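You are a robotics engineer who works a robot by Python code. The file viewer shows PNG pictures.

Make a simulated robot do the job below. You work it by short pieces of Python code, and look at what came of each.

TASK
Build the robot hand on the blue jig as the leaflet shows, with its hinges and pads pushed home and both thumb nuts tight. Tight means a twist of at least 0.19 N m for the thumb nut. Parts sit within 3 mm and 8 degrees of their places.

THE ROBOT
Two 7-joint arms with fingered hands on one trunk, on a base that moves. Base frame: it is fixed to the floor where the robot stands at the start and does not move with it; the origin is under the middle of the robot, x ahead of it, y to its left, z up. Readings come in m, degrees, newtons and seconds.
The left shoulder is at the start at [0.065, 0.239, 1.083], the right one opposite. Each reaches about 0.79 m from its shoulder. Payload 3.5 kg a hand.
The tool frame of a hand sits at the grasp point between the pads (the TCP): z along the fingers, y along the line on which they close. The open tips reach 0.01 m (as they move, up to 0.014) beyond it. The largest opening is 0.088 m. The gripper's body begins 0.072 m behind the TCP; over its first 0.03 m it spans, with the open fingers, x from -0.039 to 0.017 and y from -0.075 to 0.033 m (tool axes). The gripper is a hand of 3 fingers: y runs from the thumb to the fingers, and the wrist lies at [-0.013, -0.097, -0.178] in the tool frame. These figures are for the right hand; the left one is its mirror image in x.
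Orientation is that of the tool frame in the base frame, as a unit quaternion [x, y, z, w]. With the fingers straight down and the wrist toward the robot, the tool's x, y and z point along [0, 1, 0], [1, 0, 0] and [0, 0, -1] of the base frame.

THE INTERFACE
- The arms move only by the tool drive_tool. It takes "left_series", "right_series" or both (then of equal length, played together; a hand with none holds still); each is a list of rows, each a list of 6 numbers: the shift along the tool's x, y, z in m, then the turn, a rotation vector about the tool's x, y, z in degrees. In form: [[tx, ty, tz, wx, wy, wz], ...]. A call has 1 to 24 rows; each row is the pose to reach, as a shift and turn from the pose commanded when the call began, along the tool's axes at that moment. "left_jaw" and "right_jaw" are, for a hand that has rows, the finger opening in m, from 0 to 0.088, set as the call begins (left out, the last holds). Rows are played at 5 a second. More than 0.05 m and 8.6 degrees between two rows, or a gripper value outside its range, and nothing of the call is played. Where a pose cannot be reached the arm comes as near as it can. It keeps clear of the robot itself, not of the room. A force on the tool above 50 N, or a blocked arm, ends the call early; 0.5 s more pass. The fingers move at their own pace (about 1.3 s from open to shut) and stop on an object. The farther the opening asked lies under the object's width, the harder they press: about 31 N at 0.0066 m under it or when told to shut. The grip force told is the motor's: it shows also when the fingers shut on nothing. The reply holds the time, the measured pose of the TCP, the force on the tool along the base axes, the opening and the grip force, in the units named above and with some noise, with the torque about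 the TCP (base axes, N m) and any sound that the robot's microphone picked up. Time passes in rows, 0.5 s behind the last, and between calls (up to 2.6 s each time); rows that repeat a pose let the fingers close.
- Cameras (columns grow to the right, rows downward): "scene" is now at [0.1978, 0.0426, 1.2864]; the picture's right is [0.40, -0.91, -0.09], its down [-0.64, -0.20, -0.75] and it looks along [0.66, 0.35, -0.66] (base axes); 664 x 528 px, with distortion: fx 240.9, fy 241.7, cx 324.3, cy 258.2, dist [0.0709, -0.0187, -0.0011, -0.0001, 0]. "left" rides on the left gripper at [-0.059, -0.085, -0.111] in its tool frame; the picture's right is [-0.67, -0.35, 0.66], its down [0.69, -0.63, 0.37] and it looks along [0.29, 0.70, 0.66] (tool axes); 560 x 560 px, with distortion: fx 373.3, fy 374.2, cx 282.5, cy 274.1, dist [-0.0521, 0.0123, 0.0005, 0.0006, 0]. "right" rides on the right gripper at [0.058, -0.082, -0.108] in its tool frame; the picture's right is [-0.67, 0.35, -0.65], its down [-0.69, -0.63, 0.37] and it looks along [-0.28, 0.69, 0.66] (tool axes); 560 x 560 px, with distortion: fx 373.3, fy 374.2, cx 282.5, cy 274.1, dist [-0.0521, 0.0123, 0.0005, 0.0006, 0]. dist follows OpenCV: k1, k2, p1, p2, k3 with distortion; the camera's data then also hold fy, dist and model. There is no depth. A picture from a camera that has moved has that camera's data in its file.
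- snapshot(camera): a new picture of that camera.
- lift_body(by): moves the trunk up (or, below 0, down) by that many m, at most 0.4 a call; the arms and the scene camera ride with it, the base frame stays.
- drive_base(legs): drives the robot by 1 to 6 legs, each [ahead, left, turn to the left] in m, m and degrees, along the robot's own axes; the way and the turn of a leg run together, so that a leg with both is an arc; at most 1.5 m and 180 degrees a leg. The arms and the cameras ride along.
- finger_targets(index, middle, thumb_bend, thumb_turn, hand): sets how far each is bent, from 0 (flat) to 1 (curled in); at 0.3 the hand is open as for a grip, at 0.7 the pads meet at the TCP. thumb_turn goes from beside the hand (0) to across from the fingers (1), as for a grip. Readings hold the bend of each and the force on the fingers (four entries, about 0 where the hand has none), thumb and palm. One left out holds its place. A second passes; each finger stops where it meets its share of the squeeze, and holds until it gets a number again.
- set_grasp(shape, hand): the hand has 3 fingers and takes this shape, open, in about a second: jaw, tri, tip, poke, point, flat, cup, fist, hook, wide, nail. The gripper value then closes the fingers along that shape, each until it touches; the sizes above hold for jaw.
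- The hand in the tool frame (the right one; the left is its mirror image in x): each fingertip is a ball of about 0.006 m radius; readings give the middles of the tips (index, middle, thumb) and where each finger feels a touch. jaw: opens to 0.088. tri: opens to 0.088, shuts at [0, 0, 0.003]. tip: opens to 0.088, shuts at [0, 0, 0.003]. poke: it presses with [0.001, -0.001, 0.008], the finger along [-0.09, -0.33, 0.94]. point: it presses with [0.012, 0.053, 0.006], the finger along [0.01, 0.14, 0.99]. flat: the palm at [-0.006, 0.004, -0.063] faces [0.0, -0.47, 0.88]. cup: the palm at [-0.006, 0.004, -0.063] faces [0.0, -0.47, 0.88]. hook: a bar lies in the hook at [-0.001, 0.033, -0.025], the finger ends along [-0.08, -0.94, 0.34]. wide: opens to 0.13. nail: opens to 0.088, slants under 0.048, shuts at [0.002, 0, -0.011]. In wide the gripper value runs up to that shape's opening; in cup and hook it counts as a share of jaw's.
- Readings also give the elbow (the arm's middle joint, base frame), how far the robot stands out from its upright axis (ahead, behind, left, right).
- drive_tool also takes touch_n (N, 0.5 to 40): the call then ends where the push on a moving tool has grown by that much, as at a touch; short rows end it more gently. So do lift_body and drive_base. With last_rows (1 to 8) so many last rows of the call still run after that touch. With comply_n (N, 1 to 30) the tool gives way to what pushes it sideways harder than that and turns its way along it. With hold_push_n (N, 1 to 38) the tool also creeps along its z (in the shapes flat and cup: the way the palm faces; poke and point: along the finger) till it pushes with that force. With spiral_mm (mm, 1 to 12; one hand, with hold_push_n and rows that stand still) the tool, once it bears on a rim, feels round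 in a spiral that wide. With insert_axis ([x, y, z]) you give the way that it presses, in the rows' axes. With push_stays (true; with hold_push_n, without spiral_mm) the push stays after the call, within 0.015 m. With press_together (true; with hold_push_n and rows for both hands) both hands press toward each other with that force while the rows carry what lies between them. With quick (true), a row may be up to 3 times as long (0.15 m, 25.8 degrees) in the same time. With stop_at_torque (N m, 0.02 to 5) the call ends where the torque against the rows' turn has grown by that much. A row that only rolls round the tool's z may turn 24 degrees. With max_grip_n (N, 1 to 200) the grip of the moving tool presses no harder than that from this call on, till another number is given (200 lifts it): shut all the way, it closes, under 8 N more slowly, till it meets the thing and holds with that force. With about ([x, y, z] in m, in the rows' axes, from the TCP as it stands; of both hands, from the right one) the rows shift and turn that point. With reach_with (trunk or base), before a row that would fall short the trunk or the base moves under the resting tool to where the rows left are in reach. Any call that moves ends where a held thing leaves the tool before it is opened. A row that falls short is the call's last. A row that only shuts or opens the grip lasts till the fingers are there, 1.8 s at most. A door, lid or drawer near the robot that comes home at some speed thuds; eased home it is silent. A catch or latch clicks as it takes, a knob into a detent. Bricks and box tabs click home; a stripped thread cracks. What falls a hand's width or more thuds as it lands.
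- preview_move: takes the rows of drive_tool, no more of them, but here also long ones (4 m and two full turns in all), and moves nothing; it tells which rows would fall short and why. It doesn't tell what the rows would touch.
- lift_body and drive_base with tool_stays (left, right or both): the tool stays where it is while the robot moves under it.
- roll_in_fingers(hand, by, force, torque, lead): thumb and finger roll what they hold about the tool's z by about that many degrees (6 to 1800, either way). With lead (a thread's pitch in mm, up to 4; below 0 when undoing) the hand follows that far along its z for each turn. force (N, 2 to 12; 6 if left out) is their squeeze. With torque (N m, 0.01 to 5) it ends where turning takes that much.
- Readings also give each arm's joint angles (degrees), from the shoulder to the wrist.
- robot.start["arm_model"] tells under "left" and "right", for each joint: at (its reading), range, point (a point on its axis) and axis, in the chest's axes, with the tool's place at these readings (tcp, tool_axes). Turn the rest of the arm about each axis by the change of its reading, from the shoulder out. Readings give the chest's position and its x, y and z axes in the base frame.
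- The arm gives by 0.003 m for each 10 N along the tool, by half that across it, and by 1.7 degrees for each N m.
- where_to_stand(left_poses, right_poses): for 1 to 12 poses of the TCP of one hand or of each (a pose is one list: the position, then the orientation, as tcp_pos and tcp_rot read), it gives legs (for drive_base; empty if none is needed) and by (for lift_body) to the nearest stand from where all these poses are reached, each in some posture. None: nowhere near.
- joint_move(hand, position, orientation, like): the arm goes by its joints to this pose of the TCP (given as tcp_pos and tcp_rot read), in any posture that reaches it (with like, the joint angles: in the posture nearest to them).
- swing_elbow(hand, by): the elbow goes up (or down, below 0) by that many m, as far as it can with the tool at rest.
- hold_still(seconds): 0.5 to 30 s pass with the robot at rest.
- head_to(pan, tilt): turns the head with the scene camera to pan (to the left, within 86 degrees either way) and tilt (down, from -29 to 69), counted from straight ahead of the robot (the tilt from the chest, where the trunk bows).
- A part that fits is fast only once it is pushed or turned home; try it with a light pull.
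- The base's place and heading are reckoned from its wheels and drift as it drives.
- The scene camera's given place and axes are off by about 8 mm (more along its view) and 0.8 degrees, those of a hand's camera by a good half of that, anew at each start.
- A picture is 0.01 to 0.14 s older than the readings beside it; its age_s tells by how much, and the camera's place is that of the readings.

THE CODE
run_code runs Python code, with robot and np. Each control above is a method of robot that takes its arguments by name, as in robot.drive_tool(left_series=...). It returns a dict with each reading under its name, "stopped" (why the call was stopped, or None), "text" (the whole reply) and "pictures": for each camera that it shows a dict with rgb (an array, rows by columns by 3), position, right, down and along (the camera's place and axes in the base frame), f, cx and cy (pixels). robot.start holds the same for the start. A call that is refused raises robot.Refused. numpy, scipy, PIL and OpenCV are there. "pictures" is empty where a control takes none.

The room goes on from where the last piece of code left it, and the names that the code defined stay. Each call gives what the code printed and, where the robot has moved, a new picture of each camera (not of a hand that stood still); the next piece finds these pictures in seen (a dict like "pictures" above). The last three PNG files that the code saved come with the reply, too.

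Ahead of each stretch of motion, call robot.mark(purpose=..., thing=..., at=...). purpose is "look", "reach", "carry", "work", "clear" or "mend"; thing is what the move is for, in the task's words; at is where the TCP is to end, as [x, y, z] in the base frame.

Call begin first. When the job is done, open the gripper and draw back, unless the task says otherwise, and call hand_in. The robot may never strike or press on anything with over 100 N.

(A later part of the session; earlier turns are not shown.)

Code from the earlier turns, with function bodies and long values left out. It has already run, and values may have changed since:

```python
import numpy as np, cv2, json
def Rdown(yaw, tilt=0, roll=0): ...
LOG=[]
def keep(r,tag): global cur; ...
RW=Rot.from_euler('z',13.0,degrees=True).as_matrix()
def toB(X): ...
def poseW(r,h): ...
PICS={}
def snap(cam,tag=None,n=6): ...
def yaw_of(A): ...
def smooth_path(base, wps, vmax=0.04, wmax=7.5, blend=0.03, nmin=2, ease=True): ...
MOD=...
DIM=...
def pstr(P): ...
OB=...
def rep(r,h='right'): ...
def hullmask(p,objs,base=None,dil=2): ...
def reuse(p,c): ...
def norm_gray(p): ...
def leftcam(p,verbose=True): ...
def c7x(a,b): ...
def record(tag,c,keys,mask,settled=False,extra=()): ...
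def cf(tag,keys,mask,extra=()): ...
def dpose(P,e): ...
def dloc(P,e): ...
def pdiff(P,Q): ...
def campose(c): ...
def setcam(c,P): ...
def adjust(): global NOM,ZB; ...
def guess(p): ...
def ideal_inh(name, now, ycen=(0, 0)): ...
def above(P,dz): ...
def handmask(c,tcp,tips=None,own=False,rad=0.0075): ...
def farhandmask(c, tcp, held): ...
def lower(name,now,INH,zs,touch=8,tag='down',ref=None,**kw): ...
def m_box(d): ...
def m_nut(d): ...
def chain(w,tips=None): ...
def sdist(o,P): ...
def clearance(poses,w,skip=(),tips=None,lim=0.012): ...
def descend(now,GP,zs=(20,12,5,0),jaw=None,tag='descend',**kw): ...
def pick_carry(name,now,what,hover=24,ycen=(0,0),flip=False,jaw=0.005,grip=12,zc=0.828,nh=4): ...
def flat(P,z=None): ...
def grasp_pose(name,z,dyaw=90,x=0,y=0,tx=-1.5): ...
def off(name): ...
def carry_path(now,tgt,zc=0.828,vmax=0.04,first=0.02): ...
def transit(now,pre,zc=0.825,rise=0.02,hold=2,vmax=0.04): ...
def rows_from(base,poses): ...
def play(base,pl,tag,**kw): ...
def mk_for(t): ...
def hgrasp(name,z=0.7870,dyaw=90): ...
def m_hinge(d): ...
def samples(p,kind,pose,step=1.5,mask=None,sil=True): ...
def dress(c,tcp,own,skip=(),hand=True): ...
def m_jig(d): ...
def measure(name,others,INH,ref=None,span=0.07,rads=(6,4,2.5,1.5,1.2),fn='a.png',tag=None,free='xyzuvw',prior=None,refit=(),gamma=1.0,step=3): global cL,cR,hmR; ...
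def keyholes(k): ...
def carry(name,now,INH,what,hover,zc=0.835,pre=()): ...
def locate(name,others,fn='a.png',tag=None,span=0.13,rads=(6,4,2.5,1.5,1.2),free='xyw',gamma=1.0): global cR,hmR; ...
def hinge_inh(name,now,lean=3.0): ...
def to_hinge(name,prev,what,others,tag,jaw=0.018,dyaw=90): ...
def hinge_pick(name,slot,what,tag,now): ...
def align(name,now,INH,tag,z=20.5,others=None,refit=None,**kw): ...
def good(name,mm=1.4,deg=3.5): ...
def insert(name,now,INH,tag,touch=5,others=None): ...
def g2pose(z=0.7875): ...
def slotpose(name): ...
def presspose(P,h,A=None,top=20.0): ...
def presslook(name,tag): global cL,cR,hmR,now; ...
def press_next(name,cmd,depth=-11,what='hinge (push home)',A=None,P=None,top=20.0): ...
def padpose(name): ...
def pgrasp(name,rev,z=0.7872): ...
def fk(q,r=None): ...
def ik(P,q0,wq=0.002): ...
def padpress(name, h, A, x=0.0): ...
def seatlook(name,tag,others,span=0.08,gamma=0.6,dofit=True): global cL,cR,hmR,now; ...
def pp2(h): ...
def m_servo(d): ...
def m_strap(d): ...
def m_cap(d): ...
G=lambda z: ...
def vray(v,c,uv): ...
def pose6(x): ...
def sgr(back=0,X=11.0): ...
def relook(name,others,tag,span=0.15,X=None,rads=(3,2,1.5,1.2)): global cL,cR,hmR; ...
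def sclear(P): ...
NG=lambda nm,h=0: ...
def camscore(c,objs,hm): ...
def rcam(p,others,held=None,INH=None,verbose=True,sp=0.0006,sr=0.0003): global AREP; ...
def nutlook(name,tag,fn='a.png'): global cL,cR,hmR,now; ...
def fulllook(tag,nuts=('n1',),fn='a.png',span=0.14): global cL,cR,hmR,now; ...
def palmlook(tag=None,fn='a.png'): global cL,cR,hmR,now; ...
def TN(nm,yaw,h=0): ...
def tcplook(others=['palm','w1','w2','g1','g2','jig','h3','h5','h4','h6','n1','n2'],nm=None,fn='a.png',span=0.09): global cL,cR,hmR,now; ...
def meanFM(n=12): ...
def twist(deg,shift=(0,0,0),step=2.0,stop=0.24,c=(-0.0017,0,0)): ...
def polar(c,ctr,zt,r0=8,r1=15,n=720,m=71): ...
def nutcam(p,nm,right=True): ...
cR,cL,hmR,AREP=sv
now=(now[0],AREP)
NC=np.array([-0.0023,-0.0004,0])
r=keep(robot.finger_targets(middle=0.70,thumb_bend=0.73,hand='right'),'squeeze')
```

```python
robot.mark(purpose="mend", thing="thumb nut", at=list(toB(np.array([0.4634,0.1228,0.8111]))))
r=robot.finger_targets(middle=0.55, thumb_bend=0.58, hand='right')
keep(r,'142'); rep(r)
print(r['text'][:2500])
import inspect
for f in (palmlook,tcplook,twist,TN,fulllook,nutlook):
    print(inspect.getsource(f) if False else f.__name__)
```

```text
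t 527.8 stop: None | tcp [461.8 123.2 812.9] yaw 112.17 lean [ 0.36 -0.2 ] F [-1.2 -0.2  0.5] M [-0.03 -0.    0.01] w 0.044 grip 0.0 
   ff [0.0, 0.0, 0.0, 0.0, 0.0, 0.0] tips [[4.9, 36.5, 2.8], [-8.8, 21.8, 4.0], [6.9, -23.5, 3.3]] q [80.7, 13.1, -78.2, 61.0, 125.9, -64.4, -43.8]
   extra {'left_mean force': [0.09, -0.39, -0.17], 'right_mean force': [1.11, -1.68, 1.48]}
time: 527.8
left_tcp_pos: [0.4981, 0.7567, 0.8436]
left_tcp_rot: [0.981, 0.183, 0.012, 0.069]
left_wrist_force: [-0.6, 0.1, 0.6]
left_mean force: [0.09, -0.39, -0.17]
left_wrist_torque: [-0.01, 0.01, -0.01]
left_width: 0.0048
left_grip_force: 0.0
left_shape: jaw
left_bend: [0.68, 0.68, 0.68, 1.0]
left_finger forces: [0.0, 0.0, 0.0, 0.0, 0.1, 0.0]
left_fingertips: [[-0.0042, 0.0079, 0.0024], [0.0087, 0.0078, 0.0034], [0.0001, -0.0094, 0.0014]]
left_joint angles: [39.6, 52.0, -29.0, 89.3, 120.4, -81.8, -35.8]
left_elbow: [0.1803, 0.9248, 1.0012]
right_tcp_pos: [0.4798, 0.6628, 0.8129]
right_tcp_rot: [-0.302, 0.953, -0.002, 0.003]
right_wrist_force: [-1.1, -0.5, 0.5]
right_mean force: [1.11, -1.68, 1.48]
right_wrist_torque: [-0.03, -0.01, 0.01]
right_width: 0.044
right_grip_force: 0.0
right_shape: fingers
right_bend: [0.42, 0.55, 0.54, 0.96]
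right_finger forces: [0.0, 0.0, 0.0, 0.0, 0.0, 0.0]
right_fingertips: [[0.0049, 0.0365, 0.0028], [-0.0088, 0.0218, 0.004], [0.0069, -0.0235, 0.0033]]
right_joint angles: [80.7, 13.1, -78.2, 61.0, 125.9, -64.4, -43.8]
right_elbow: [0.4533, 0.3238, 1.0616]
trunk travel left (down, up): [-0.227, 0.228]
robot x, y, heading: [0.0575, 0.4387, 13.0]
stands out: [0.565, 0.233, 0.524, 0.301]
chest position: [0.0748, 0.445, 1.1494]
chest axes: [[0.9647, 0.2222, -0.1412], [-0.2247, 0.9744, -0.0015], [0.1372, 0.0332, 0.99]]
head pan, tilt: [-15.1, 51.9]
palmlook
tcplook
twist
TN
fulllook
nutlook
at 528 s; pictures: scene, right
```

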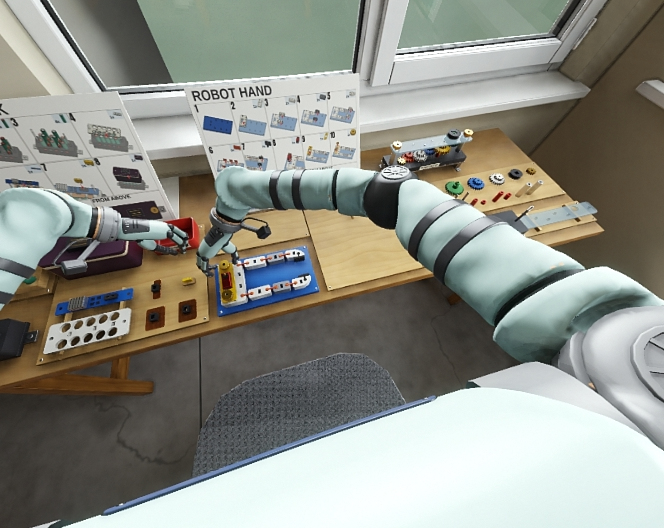

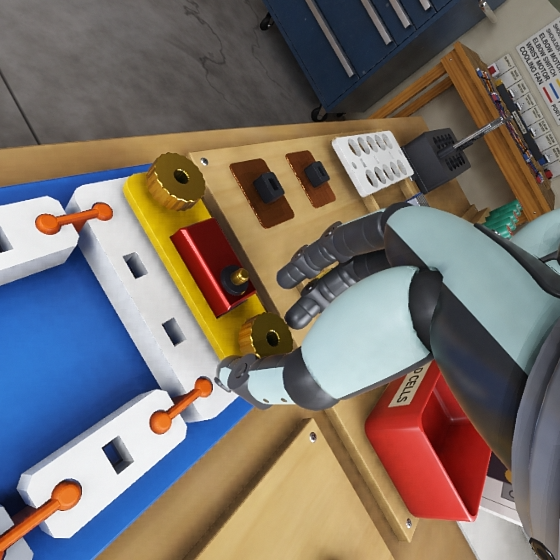

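```python
res=palmlook()
print(res)
import inspect
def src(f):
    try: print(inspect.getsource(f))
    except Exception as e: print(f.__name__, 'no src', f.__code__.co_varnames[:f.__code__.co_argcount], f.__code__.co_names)
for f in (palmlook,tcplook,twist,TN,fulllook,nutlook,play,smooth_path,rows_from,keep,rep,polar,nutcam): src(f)
print(NC)
```

```text
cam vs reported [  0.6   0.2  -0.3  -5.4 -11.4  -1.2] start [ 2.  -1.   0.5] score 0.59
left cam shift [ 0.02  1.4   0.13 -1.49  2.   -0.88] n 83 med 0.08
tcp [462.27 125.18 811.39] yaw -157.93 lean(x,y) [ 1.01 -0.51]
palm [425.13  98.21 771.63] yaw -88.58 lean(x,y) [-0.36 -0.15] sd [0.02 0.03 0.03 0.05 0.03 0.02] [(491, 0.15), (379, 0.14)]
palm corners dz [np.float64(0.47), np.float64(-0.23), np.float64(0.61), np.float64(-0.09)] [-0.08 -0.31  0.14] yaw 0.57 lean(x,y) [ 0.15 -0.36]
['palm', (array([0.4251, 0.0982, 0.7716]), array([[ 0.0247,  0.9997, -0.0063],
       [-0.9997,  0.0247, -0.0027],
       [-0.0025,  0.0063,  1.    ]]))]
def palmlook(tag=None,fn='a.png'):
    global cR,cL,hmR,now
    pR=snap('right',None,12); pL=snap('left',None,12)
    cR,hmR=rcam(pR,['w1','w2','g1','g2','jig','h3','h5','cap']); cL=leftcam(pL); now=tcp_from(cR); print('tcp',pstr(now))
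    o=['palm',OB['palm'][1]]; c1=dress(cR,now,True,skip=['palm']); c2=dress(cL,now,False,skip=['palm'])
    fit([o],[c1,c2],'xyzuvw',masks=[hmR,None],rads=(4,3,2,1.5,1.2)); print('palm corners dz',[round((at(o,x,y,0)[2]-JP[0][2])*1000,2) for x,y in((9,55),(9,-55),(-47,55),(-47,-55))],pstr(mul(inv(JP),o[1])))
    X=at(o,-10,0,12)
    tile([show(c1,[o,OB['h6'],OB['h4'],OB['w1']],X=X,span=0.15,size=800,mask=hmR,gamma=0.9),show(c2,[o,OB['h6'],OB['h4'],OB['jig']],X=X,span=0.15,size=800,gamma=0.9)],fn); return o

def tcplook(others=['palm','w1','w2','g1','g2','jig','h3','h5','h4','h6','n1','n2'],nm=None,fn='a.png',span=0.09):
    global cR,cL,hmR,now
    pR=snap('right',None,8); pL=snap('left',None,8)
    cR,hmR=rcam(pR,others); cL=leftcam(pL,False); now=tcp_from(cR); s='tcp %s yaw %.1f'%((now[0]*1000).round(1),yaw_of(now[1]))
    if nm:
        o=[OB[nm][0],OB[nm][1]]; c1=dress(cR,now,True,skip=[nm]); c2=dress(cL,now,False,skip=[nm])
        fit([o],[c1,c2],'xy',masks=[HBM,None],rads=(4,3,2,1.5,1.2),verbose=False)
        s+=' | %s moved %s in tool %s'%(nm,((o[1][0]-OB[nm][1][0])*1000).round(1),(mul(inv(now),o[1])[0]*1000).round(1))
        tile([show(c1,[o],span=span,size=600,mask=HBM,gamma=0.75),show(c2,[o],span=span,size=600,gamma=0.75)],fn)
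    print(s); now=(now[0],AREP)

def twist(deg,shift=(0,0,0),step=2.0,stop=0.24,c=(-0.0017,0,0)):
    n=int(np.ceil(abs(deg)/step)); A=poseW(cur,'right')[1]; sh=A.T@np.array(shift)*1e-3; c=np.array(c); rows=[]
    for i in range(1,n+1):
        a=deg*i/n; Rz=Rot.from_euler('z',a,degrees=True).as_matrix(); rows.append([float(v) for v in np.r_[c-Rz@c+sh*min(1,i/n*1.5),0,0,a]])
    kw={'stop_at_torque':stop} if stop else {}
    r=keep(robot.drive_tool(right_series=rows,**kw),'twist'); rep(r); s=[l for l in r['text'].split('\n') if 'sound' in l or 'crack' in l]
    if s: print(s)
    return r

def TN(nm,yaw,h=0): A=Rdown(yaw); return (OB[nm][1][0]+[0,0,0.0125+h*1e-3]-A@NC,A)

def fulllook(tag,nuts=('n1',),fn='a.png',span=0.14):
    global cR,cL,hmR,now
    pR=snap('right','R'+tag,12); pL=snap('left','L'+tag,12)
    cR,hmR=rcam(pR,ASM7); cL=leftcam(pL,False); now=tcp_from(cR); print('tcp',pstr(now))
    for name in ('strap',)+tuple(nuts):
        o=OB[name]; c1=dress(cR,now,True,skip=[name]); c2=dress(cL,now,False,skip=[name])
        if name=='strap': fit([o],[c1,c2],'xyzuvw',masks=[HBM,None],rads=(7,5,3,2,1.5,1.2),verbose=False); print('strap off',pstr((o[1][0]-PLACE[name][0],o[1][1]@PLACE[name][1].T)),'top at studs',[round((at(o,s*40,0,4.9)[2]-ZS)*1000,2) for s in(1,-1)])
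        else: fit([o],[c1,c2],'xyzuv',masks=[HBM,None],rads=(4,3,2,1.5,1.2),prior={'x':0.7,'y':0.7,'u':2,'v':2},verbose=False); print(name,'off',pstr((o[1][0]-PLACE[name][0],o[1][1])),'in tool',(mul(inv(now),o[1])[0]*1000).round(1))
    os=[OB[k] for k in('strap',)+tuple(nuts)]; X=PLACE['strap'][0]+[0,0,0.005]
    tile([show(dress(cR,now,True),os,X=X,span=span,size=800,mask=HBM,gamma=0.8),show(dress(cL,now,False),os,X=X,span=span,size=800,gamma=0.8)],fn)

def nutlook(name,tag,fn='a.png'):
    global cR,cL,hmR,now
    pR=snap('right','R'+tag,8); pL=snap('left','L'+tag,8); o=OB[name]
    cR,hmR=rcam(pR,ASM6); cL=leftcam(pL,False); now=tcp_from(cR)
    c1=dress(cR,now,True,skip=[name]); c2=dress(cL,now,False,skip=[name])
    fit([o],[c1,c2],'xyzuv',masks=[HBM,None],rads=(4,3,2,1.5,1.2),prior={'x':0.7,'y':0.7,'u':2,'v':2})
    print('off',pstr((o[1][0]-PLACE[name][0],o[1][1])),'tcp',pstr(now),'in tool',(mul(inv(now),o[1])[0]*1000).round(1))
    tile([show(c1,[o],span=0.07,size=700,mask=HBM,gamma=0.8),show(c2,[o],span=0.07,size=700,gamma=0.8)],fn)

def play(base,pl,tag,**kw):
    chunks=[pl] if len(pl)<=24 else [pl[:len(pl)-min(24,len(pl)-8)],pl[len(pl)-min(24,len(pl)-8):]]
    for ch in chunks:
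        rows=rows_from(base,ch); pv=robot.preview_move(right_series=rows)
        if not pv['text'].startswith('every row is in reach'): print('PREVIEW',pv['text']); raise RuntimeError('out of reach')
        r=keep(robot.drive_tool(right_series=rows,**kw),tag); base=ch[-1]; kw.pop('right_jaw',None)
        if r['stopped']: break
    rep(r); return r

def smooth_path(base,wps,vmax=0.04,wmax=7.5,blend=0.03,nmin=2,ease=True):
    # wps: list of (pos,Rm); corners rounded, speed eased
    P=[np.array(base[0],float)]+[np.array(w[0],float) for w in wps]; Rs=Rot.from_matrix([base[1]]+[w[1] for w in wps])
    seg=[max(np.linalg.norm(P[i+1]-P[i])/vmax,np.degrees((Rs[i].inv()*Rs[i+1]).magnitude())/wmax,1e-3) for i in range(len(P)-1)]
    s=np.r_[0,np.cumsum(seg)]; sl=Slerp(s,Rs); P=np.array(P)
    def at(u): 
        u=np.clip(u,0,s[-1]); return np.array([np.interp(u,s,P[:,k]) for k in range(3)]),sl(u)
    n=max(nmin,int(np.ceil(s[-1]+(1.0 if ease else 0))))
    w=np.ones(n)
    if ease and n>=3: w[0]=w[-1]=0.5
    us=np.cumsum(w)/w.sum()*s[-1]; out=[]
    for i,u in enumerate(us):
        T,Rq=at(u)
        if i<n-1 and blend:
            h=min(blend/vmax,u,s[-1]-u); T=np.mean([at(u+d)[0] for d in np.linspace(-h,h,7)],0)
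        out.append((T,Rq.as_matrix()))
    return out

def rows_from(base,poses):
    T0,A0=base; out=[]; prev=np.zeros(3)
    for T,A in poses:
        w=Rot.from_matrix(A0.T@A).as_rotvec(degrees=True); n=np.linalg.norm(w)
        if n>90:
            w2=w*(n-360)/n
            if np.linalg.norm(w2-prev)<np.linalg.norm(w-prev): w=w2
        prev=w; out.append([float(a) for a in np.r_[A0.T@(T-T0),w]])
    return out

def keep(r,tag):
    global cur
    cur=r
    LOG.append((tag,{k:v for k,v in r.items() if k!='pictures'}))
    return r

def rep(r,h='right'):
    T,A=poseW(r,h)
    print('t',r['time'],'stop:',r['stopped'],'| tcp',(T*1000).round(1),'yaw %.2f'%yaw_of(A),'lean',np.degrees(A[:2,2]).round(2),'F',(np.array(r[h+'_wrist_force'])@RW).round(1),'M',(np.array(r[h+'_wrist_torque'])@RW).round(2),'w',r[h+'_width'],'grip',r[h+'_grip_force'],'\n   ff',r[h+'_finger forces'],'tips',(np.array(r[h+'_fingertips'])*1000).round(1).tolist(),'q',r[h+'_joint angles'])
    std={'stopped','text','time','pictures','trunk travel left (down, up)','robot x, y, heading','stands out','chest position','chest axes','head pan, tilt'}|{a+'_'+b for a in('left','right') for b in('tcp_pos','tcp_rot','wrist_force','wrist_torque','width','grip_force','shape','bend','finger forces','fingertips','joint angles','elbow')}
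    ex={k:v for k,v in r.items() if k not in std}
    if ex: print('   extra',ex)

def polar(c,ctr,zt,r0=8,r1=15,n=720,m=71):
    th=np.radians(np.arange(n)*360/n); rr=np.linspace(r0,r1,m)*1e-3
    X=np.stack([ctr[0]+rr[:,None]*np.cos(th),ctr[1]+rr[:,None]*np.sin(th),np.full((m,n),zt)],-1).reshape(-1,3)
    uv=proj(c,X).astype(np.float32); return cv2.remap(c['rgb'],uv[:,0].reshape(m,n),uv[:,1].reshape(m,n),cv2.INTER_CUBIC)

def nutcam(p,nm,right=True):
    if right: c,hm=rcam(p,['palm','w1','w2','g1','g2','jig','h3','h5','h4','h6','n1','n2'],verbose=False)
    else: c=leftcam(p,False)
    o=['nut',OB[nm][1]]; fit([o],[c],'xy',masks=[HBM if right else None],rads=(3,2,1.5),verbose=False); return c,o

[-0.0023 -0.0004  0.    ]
at 528 s; pictures: a.png
```

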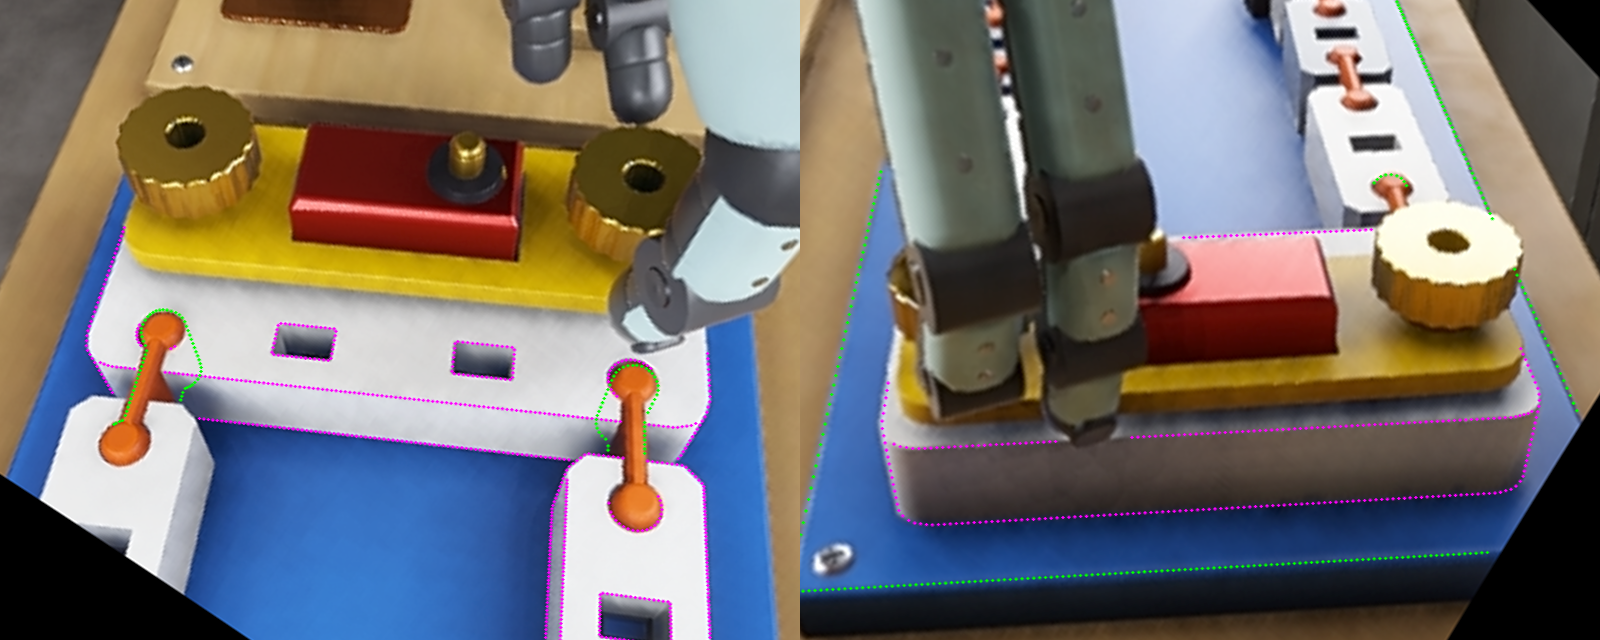

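```python
for i,(tag,r) in enumerate(LOG):
    if r.get('time',0)>425:
        T,A=poseW(r,'right')
        ex={k:v for k,v in r.items() if k not in ('text',) and not k.startswith('left_') and not k.startswith('right_') and k not in ('time','stopped','trunk travel left (down, up)','robot x, y, heading','stands out','chest position','chest axes','head pan, tilt')}
        print(i,tag,r['time'],r['right_shape'],'| st:',r['stopped'],'|',(T*1000).round(1),'yaw %.1f'%yaw_of(A),'F',(np.array(r['right_wrist_force'])@RW).round(1),'Mz',(np.array(r['right_wrist_torque'])@RW).round(2)[2],'ff',r['right_finger forces'],'bend',r['right_bend'],'tips',(np.array(r['right_fingertips'])*1000).round(1).tolist(),ex)
```

```text
135 roll 473.6 tip | st: None | [464.2 122.2 810.2] yaw 97.4 F [1.1 0.2 0.5] Mz 0.0 ff [0.1, 0.0, 0.0, 0.0, 0.1, 0.0] bend [0.57, 0.95, 0.57, 0.99] tips [[0.3, 20.8, 2.7], [-8.4, -1.6, -43.6], [3.0, -19.4, 1.9]] {'fingers rolled': 1309.0, 'strokes': 30}
136 roll 498.3 tip | st: the arm has no room for the strokes | [463.8 123.4 807.5] yaw 97.5 F [-0.2  0.3 -0.2] Mz 0.01 ff [8.7, 0.1, 0.1, 0.0, 8.0, 0.1] bend [0.61, 1.0, 0.62, 1.0] tips [[-0.7, 15.3, 2.8], [-7.7, -1.9, -49.0], [-1.7, -15.0, 1.8]] {'fingers rolled': 247.0, 'strokes': 8}
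137 tighten n2 505.1 tip | st: None | [467.7 121.2 808. ] yaw 61.3 F [ 7.8 -3.2  0. ] Mz 0.1 ff [23.6, 0.0, 0.0, 0.0, 23.8, 0.0] bend [0.64, 1.0, 0.63, 1.0] tips [[-0.3, 12.4, 2.7], [-7.7, -1.9, -49.0], [1.9, -10.8, 0.9]] {"right joints allow a turn about the tool's z of": [110.0, -10.0]}
138 open 507.0 tip | st: None | [467.5 121.3 808. ] yaw 61.0 F [0.5 0.3 0. ] Mz 0.0 ff [0.0, 0.0, 0.0, 0.0, 0.0, 0.0] bend [0.53, 0.93, 0.52, 1.0] tips [[-0.2, 25.8, 2.4], [-6.6, -3.2, -38.7], [0.2, -25.2, 2.9]] {"right joints allow a turn about the tool's z of": [110.0, -10.0]}
139 up 509.3 tip | st: None | [457.1 126.  836.4] yaw 112.3 F [-0.8 -1.1  1.2] Mz 0.0 ff [0.0, 0.0, 0.0, 0.0, 0.0, 0.1] bend [0.53, 0.93, 0.52, 1.0] tips [[-0.6, 24.5, 2.7], [-6.6, -3.2, -38.7], [0.2, -25.2, 2.9]] {"right joints allow a turn about the tool's z of": [30.0, -30.0]}
140 jaw 510.2 jaw | st: None | [457.1 126.3 836.8] yaw 112.3 F [-0.1 -1.  -0.1] Mz -0.01 ff [0.1, 0.0, 0.0, 0.1, 0.0, 0.1] bend [0.31, 0.36, 0.3, 0.98] tips [[5.2, 50.1, 1.6], [-9.2, 42.8, 4.1], [0.0, -50.3, 1.5]] {}
141 down n2 512.0 jaw | st: None | [461.4 122.6 811.8] yaw 104.1 F [-1.   0.6  0.8] Mz -0.02 ff [0.0, 0.0, 0.0, 0.1, 0.0, 0.0] bend [0.54, 0.54, 0.54, 1.0] tips [[5.0, 23.9, 3.7], [-8.7, 24.7, 2.9], [-0.3, -24.0, 1.9]] {"right joints allow a turn about the tool's z of": [20.0, -40.0]}
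142 grip n2 513.1 jaw | st: None | [461.7 122.4 810.1] yaw 104.1 F [-1.9 -1.5 -0.8] Mz 0.01 ff [13.0, 6.9, 0.0, 0.0, 18.0, 0.0] bend [0.63, 0.63, 0.62, 1.0] tips [[3.9, 13.9, 3.9], [-8.6, 14.0, 1.9], [1.0, -12.6, 2.2]] {"right joints allow a turn about the tool's z of": [20.0, -40.0]}
143 twist 515.0 jaw | st: None | [458.9 124.3 810.3] yaw 90.1 F [-1.3 -2.   0.7] Mz 0.11 ff [11.5, 8.6, 0.0, 0.1, 19.1, 0.0] bend [0.67, 0.62, 0.62, 1.0] tips [[6.4, 11.2, 2.8], [-9.1, 15.0, 2.4], [-1.2, -13.9, 2.1]] {"right joints allow a turn about the tool's z of": [10.0, -50.0]}
144 twist 517.1 jaw | st: None | [459.4 129.7 811.6] yaw 77.9 F [-4.4  7.9  1.4] Mz 0.03 ff [0.0, 5.8, 0.1, 0.0, 0.1, 0.1] bend [0.72, 0.69, 0.73, 0.97] tips [[6.3, 4.4, 0.1], [-8.5, 8.3, 1.5], [10.3, 3.7, -3.7]] {"right joints allow a turn about the tool's z of": [0.0, -60.0]}
145 fingers off 518.2 fingers | st: None | [460.4 123.8 811.5] yaw 77.9 F [ 0.1 -0.   1.1] Mz 0.02 ff [0.0, 0.1, 0.0, 0.1, 0.2, 0.0] bend [0.55, 0.55, 0.79, 1.0] tips [[5.3, 22.6, 3.2], [-8.7, 23.2, 1.4], [3.3, 11.9, -6.3]] {}
146 up 520.1 fingers | st: None | [461.7 120.3 830.8] yaw 112.2 F [ 0.7  0.5 -0.2] Mz -0.04 ff [0.0, 0.0, 0.0, 0.1, 0.0, 0.0] bend [0.55, 0.55, 0.8, 1.0] tips [[5.2, 23.0, 2.8], [-10.2, 23.7, 3.2], [3.3, 11.9, -6.3]] {"right joints allow a turn about the tool's z of": [30.0, -30.0]}
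147 pair 521.1 fingers | st: None | [461.6 120.5 830.7] yaw 112.1 F [-0.3  0.2 -0.2] Mz -0.01 ff [0.0, 0.0, 0.0, 0.0, 0.0, 0.0] bend [0.42, 0.54, 0.53, 0.95] tips [[4.9, 36.5, 2.8], [-9.7, 24.4, 2.6], [7.6, -24.8, 2.0]] {}
148 down n2 522.5 fingers | st: None | [462.8 124.  810.4] yaw 112.1 F [0.2 0.8 0. ] Mz 0.02 ff [0.0, 0.1, 0.0, 0.0, 0.0, 0.0] bend [0.42, 0.54, 0.53, 0.95] tips [[4.9, 36.5, 2.8], [-9.7, 24.4, 2.6], [7.6, -24.8, 2.0]] {"right joints allow a turn about the tool's z of": [30.0, -30.0]}
149 squeeze 523.8 fingers | st: None | [461.9 123.5 810.5] yaw 112.2 F [ 1.6 -4.3  1.7] Mz 0.1 ff [0.0, 9.8, 0.0, 0.0, 13.6, 0.0] bend [0.42, 0.6, 0.72, 0.98] tips [[4.9, 36.5, 2.8], [-9.8, 13.8, 6.1], [5.7, -10.3, 3.8]] {}
150 ease 524.8 fingers | st: None | [462.  123.7 810.8] yaw 112.0 F [-0.5 -0.4  0.9] Mz -0.04 ff [0.0, 0.1, 0.0, 0.0, 0.0, 0.0] bend [0.42, 0.55, 0.52, 0.96] tips [[4.9, 36.5, 2.8], [-10.2, 22.4, 4.4], [7.6, -22.8, 2.5]] {}
151 up 525.3 fingers | st: None | [459.8 124.  811.6] yaw 112.0 F [-0.5  0.   0.2] Mz -0.01 ff [0.0, 0.0, 0.0, 0.1, 0.1, 0.0] bend [0.42, 0.55, 0.53, 0.96] tips [[4.9, 36.5, 2.8], [-10.2, 22.4, 4.4], [5.9, -21.5, 2.8]] {"right joints allow a turn about the tool's z of": [30.0, -30.0]}
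152 squeeze 526.5 fingers | st: None | [462.7 120.6 814.9] yaw 112.2 F [ 1.9 -7.3  5.3] Mz 0.09 ff [0.0, 13.9, 0.1, 0.0, 21.8, 0.0] bend [0.42, 0.56, 0.74, 0.99] tips [[4.9, 36.5, 2.8], [-10.4, 16.3, 7.5], [5.2, -6.4, 3.8]] {}
153 142 527.8 fingers | st: None | [461.8 123.2 812.9] yaw 112.2 F [-1.2 -0.2  0.5] Mz 0.01 ff [0.0, 0.0, 0.0, 0.0, 0.0, 0.0] bend [0.42, 0.55, 0.54, 0.96] tips [[4.9, 36.5, 2.8], [-8.8, 21.8, 4.0], [6.9, -23.5, 3.3]] {}
at 528 s; pictures: none, as the robot has not moved
```

```python
am=robot.start['arm_model']['right']
for k,v in am.items(): print(k,v)
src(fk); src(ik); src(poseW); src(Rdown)
for i,(tag,r) in enumerate(LOG):
    if r.get('time',0)>300 or r.get('right_grip_force',0)>3:
        T,A=poseW(r,'right')
        print(i,tag,r['time'],r['right_shape'],(T*1000).round(0),'yaw %.0f'%yaw_of(A),'q',r['right_joint angles'],'w',r['right_width'],'g',r['right_grip_force'],'ty',(np.array(r['right_fingertips'])[:,1]*1000).round(1).tolist(),r.get("right joints allow a turn about the tool's z of"))
```

```text
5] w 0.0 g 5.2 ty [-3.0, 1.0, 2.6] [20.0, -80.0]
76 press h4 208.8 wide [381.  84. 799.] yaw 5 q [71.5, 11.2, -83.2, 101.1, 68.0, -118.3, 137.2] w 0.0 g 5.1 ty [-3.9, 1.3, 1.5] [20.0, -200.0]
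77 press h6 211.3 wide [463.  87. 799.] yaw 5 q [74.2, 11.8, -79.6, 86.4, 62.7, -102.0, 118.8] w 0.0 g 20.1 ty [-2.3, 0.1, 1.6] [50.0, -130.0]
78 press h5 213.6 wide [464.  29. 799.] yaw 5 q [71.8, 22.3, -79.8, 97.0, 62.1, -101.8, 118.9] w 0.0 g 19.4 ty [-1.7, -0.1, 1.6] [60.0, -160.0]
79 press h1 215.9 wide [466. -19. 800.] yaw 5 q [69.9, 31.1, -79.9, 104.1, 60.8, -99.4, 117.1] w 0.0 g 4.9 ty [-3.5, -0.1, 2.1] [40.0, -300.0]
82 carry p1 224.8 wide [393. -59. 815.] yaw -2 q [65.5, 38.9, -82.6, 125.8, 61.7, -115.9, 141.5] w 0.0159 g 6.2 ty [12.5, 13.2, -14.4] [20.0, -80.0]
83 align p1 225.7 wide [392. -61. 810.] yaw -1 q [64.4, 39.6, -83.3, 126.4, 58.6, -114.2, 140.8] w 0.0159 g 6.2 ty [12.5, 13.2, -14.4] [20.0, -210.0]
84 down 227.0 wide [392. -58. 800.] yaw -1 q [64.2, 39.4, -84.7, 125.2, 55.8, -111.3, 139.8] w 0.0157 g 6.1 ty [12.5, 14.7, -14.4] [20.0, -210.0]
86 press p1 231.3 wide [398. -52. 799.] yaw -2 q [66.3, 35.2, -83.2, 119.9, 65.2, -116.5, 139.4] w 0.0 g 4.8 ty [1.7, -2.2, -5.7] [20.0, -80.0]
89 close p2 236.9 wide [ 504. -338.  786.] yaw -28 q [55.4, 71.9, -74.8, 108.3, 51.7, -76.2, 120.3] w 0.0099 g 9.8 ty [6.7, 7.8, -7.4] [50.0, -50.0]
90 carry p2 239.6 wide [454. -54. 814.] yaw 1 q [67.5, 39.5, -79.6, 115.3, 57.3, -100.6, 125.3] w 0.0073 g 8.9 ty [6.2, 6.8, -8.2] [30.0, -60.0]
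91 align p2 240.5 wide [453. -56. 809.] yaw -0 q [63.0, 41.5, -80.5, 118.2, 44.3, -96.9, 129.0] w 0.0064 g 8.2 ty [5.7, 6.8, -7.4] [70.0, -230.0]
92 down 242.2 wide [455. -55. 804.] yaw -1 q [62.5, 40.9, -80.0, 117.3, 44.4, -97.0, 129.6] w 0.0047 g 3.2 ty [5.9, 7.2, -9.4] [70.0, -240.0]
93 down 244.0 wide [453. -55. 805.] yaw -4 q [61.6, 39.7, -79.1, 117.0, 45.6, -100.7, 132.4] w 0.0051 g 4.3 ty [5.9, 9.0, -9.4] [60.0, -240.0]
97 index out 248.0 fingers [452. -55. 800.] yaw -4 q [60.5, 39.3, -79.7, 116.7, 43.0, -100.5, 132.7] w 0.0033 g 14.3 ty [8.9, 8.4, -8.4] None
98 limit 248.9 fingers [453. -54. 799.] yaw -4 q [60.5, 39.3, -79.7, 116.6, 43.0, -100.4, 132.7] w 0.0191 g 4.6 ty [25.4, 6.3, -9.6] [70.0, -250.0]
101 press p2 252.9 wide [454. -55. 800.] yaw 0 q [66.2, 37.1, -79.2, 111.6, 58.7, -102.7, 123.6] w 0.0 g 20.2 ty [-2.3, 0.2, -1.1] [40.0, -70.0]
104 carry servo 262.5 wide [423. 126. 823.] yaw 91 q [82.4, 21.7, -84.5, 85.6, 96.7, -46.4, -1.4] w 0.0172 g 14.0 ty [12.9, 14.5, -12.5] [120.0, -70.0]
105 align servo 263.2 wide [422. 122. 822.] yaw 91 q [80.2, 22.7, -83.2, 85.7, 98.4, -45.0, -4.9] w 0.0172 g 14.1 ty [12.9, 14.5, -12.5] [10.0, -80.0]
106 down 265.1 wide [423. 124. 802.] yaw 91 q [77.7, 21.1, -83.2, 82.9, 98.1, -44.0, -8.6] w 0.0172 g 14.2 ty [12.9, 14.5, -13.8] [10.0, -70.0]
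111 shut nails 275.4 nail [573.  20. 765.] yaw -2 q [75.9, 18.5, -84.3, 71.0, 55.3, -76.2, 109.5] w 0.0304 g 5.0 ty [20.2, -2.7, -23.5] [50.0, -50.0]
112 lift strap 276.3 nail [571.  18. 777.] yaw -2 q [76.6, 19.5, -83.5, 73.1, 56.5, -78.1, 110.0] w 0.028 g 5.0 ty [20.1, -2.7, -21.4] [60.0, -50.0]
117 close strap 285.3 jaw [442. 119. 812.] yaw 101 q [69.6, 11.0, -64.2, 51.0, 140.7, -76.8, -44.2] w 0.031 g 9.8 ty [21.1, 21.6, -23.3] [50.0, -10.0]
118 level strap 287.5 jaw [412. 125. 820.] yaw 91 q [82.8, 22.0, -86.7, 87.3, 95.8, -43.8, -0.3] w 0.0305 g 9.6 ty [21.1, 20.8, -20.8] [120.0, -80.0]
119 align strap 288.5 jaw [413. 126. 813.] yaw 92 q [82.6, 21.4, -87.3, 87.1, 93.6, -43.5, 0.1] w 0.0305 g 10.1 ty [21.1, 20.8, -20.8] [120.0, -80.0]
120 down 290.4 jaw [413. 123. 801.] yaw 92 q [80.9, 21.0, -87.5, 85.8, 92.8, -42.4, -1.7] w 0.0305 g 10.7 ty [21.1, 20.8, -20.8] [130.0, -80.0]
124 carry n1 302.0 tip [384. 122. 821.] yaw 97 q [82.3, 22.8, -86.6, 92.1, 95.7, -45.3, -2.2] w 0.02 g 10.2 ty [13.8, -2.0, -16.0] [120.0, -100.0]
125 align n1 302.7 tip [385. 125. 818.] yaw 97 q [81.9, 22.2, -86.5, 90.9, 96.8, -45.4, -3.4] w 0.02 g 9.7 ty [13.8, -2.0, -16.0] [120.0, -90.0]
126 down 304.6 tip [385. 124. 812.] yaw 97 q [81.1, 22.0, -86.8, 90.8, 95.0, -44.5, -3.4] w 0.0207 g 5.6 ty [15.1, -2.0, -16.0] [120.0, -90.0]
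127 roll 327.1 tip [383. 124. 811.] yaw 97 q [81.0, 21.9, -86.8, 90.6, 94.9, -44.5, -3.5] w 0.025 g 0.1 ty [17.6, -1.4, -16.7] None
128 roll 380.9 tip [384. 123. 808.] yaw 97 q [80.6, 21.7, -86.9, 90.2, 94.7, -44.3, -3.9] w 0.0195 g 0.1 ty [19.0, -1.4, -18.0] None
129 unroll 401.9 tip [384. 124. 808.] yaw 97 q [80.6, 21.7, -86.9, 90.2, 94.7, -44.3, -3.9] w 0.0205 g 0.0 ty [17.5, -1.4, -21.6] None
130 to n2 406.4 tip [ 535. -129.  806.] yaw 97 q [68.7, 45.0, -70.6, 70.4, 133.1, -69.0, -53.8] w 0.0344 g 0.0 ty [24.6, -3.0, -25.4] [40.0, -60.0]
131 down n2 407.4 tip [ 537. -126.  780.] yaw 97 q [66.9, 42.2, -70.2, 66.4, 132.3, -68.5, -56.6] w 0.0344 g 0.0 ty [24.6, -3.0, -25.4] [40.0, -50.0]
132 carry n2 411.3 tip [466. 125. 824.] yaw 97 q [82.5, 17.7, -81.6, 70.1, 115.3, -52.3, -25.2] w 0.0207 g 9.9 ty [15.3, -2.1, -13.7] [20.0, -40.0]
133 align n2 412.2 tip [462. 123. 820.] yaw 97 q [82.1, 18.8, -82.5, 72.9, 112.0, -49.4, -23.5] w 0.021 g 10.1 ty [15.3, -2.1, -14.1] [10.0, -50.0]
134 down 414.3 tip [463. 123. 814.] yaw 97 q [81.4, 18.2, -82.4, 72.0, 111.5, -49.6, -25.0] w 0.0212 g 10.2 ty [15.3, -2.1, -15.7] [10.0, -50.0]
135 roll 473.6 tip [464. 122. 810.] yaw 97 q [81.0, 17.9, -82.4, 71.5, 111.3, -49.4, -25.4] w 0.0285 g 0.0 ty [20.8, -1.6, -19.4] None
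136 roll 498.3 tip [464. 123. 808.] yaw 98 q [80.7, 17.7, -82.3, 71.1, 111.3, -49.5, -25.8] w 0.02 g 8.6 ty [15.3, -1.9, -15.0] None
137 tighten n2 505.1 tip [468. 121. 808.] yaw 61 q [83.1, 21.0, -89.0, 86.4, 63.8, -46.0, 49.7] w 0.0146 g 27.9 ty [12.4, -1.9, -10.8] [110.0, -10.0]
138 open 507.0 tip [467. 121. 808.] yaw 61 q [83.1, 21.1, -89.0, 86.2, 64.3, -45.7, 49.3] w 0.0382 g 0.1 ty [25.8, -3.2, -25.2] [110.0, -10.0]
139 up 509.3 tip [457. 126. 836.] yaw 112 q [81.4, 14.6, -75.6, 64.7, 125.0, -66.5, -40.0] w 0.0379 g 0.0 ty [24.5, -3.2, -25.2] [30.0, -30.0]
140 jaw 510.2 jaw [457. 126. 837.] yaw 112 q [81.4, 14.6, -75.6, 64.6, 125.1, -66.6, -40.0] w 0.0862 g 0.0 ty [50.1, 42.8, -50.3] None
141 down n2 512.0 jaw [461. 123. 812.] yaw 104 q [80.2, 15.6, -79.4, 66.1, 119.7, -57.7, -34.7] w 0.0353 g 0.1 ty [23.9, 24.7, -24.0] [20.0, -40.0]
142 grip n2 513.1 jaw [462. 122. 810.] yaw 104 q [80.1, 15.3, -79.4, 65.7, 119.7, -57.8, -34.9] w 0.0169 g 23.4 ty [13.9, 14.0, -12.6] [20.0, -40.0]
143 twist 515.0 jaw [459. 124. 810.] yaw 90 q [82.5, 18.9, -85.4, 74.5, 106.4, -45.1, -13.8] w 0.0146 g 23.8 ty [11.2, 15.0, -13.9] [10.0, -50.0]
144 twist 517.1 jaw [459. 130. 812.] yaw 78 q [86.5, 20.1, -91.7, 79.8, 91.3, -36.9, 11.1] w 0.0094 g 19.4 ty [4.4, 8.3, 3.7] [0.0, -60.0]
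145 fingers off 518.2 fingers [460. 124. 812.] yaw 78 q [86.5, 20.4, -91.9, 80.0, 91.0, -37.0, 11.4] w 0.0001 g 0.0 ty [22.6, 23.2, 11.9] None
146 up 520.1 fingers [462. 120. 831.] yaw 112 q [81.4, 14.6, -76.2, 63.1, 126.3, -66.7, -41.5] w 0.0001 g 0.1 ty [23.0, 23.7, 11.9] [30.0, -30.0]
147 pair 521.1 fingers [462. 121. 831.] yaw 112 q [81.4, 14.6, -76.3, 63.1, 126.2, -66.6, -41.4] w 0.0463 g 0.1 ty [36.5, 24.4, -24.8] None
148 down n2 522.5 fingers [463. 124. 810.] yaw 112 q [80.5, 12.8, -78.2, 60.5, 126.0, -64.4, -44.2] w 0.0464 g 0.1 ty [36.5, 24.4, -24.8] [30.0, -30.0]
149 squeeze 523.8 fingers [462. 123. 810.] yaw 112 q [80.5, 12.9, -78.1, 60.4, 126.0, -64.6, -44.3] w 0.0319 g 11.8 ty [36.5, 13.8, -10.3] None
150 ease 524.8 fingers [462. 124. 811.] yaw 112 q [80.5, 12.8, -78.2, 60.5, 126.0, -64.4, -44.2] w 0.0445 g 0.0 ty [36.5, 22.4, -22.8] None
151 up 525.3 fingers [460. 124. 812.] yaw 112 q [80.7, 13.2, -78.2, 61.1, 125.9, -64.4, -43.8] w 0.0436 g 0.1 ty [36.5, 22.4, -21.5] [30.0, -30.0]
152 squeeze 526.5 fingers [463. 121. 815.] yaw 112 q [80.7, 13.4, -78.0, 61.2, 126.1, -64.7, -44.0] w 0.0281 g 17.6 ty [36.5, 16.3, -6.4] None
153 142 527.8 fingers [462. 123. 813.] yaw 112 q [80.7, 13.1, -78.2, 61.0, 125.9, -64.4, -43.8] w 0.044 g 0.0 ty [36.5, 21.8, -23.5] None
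at 528 s; pictures: none, as the robot has not moved
```

```python
am=robot.start['arm_model']['right']
for k,v in am.items(): print(k,v)
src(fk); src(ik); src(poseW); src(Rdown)
print(MOD['nut'] if len(str(MOD['nut']))<1500 else type(MOD['nut'])); print(DIM)
print({k:pstr(v[1]) for k,v in OB.items() if k in('n1','n2','strap','servo','cap','palm')})
```

```text
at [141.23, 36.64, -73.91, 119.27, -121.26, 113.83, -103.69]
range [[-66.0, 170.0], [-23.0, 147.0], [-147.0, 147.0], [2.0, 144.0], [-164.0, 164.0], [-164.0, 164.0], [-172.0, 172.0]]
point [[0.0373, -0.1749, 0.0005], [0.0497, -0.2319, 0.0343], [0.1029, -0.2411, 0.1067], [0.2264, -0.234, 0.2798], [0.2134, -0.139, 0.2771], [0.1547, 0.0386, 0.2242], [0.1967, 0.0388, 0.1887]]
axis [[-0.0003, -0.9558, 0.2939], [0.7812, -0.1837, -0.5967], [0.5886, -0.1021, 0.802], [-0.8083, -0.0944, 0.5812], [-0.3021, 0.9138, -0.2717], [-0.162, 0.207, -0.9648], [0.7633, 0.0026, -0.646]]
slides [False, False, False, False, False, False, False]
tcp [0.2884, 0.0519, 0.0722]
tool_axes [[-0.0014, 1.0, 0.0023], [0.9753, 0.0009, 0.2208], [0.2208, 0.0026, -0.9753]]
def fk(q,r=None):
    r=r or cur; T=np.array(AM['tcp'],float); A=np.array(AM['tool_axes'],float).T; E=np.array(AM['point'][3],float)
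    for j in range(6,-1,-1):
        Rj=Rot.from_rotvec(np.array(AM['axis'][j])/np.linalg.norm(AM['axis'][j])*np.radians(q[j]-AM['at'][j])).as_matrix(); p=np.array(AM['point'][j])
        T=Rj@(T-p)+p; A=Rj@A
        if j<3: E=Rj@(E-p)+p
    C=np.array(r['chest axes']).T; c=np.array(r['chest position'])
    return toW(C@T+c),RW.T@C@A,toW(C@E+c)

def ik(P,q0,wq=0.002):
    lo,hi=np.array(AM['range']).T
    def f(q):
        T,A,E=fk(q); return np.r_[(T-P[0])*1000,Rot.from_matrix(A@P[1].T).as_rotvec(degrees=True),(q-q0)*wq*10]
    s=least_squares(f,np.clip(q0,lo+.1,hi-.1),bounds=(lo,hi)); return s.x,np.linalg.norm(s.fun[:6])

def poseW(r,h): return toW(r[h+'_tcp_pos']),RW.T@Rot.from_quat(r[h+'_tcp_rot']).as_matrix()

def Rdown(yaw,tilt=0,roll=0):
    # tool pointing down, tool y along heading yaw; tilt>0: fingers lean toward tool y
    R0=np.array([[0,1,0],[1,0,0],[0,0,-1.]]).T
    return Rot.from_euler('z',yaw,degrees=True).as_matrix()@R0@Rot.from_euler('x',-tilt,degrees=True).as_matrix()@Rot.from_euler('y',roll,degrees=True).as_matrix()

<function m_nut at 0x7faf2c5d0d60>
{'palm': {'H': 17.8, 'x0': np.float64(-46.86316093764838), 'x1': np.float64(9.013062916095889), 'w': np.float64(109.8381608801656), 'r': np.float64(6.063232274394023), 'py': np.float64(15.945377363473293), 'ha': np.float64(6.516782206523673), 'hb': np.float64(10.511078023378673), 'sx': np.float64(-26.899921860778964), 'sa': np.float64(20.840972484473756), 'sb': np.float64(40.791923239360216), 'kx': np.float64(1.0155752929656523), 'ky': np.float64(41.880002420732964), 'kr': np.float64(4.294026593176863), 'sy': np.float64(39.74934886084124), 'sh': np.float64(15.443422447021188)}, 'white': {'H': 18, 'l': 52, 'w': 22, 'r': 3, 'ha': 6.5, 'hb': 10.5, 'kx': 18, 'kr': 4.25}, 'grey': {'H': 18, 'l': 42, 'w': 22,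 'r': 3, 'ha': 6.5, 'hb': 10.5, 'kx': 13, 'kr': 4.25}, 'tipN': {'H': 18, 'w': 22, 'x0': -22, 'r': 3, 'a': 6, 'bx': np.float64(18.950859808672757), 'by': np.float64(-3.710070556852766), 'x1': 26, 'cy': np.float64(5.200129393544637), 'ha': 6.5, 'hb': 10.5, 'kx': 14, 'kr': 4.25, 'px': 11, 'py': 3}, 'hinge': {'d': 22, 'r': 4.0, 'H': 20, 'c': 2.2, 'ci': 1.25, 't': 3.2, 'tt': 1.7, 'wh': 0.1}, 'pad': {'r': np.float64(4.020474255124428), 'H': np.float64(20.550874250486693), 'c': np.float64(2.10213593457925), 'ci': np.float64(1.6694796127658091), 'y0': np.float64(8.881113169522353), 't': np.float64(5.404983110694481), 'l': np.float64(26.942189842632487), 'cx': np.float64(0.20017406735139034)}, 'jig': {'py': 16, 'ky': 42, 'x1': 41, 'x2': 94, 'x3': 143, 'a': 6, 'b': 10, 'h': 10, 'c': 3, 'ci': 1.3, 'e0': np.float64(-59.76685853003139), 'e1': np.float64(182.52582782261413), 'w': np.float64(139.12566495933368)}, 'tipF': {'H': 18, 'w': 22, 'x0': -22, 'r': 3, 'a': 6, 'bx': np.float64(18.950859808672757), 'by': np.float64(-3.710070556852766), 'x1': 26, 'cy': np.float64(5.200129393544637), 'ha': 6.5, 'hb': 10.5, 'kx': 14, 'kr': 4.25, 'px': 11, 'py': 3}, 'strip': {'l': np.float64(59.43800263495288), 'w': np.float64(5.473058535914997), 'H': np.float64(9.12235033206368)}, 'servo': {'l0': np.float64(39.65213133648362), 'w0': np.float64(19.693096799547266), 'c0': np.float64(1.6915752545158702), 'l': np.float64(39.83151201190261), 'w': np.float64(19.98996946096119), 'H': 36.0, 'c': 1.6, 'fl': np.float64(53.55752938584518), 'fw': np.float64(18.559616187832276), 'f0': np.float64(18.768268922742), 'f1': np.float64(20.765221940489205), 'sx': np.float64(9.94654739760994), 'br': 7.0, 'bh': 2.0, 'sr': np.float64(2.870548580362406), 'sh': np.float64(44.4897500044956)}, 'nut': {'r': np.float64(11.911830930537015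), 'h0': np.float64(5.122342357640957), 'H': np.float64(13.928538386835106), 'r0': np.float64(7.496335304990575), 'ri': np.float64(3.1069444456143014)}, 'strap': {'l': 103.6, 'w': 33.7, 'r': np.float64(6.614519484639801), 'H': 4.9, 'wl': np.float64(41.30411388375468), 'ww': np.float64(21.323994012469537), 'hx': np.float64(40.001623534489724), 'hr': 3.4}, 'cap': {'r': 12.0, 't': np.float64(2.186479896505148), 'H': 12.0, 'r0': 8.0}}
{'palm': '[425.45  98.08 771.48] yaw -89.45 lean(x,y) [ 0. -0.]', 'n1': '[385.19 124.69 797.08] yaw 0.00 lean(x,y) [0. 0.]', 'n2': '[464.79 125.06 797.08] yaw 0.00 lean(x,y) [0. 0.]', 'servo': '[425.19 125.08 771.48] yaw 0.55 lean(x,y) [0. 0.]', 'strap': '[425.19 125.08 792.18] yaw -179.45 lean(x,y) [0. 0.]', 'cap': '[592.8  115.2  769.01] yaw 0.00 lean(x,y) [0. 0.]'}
at 528 s; pictures: none, as the robot has not moved
```

```python
NCJ=np.array([-0.0007,0.0005,0])
def TJ(nm,yaw,h=0): A=Rdown(yaw); return (OB[nm][1][0]+[0,0,0.0125+h*1e-3]-A@NCJ,A)
now=(now[0],AREP)
tg=TJ('n1',127,4)
wps=[(now[0]+[0,0,0.024],Rdown(113)),(np.r_[tg[0][:2],now[0][2]+0.024],Rdown(126)),tg]
pl=smooth_path(now,wps,vmax=0.018,wmax=5,blend=0.008)
print(len(pl),[(p[0]*1000).round(0).tolist() for p in pl])
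robot.mark(purpose="reach", thing="near thumb nut", at=list(toB(tg[0])))
r=play(now,pl,'to n1',right_jaw=0.036,max_grip_n=22)
tcplook(nm='n1')
```

```text
8 [[462.0, 125.0, 820.0], [459.0, 125.0, 834.0], [442.0, 125.0, 835.0], [425.0, 125.0, 835.0], [407.0, 124.0, 835.0], [390.0, 124.0, 835.0], [385.0, 124.0, 822.0], [385.0, 124.0, 814.0]]
t 529.8 stop: None | tcp [384.9 121.6 814.2] yaw 127.05 lean [-0.34 -0.07] F [-0.3  0.1  0.1] M [-0.01 -0.03  0.01] w 0.0351 grip 0.1 
   ff [0.0, 0.1, 0.0, 0.1, 0.0, 0.0] tips [[4.7, 23.8, 3.4], [-8.8, 24.1, 3.3], [-0.1, -24.8, 3.0]] q [79.6, 15.6, -80.0, 75.7, 125.6, -67.7, -44.5]
   extra {"right joints allow a turn about the tool's z of": [30.0, -70.0]}
cam vs reported [  1.8  -1.1   0.8  -0.2  -0.1 -10.9] start [ 3.  -1.   0.5] score 0.55
tcp [387.4 122.  813.4] yaw 126.4 | n1 moved [-0.3 -0.3  0. ] in tool [ 0.5  3.4 16.3]
at 530 s; pictures: scene, right, a.png
```

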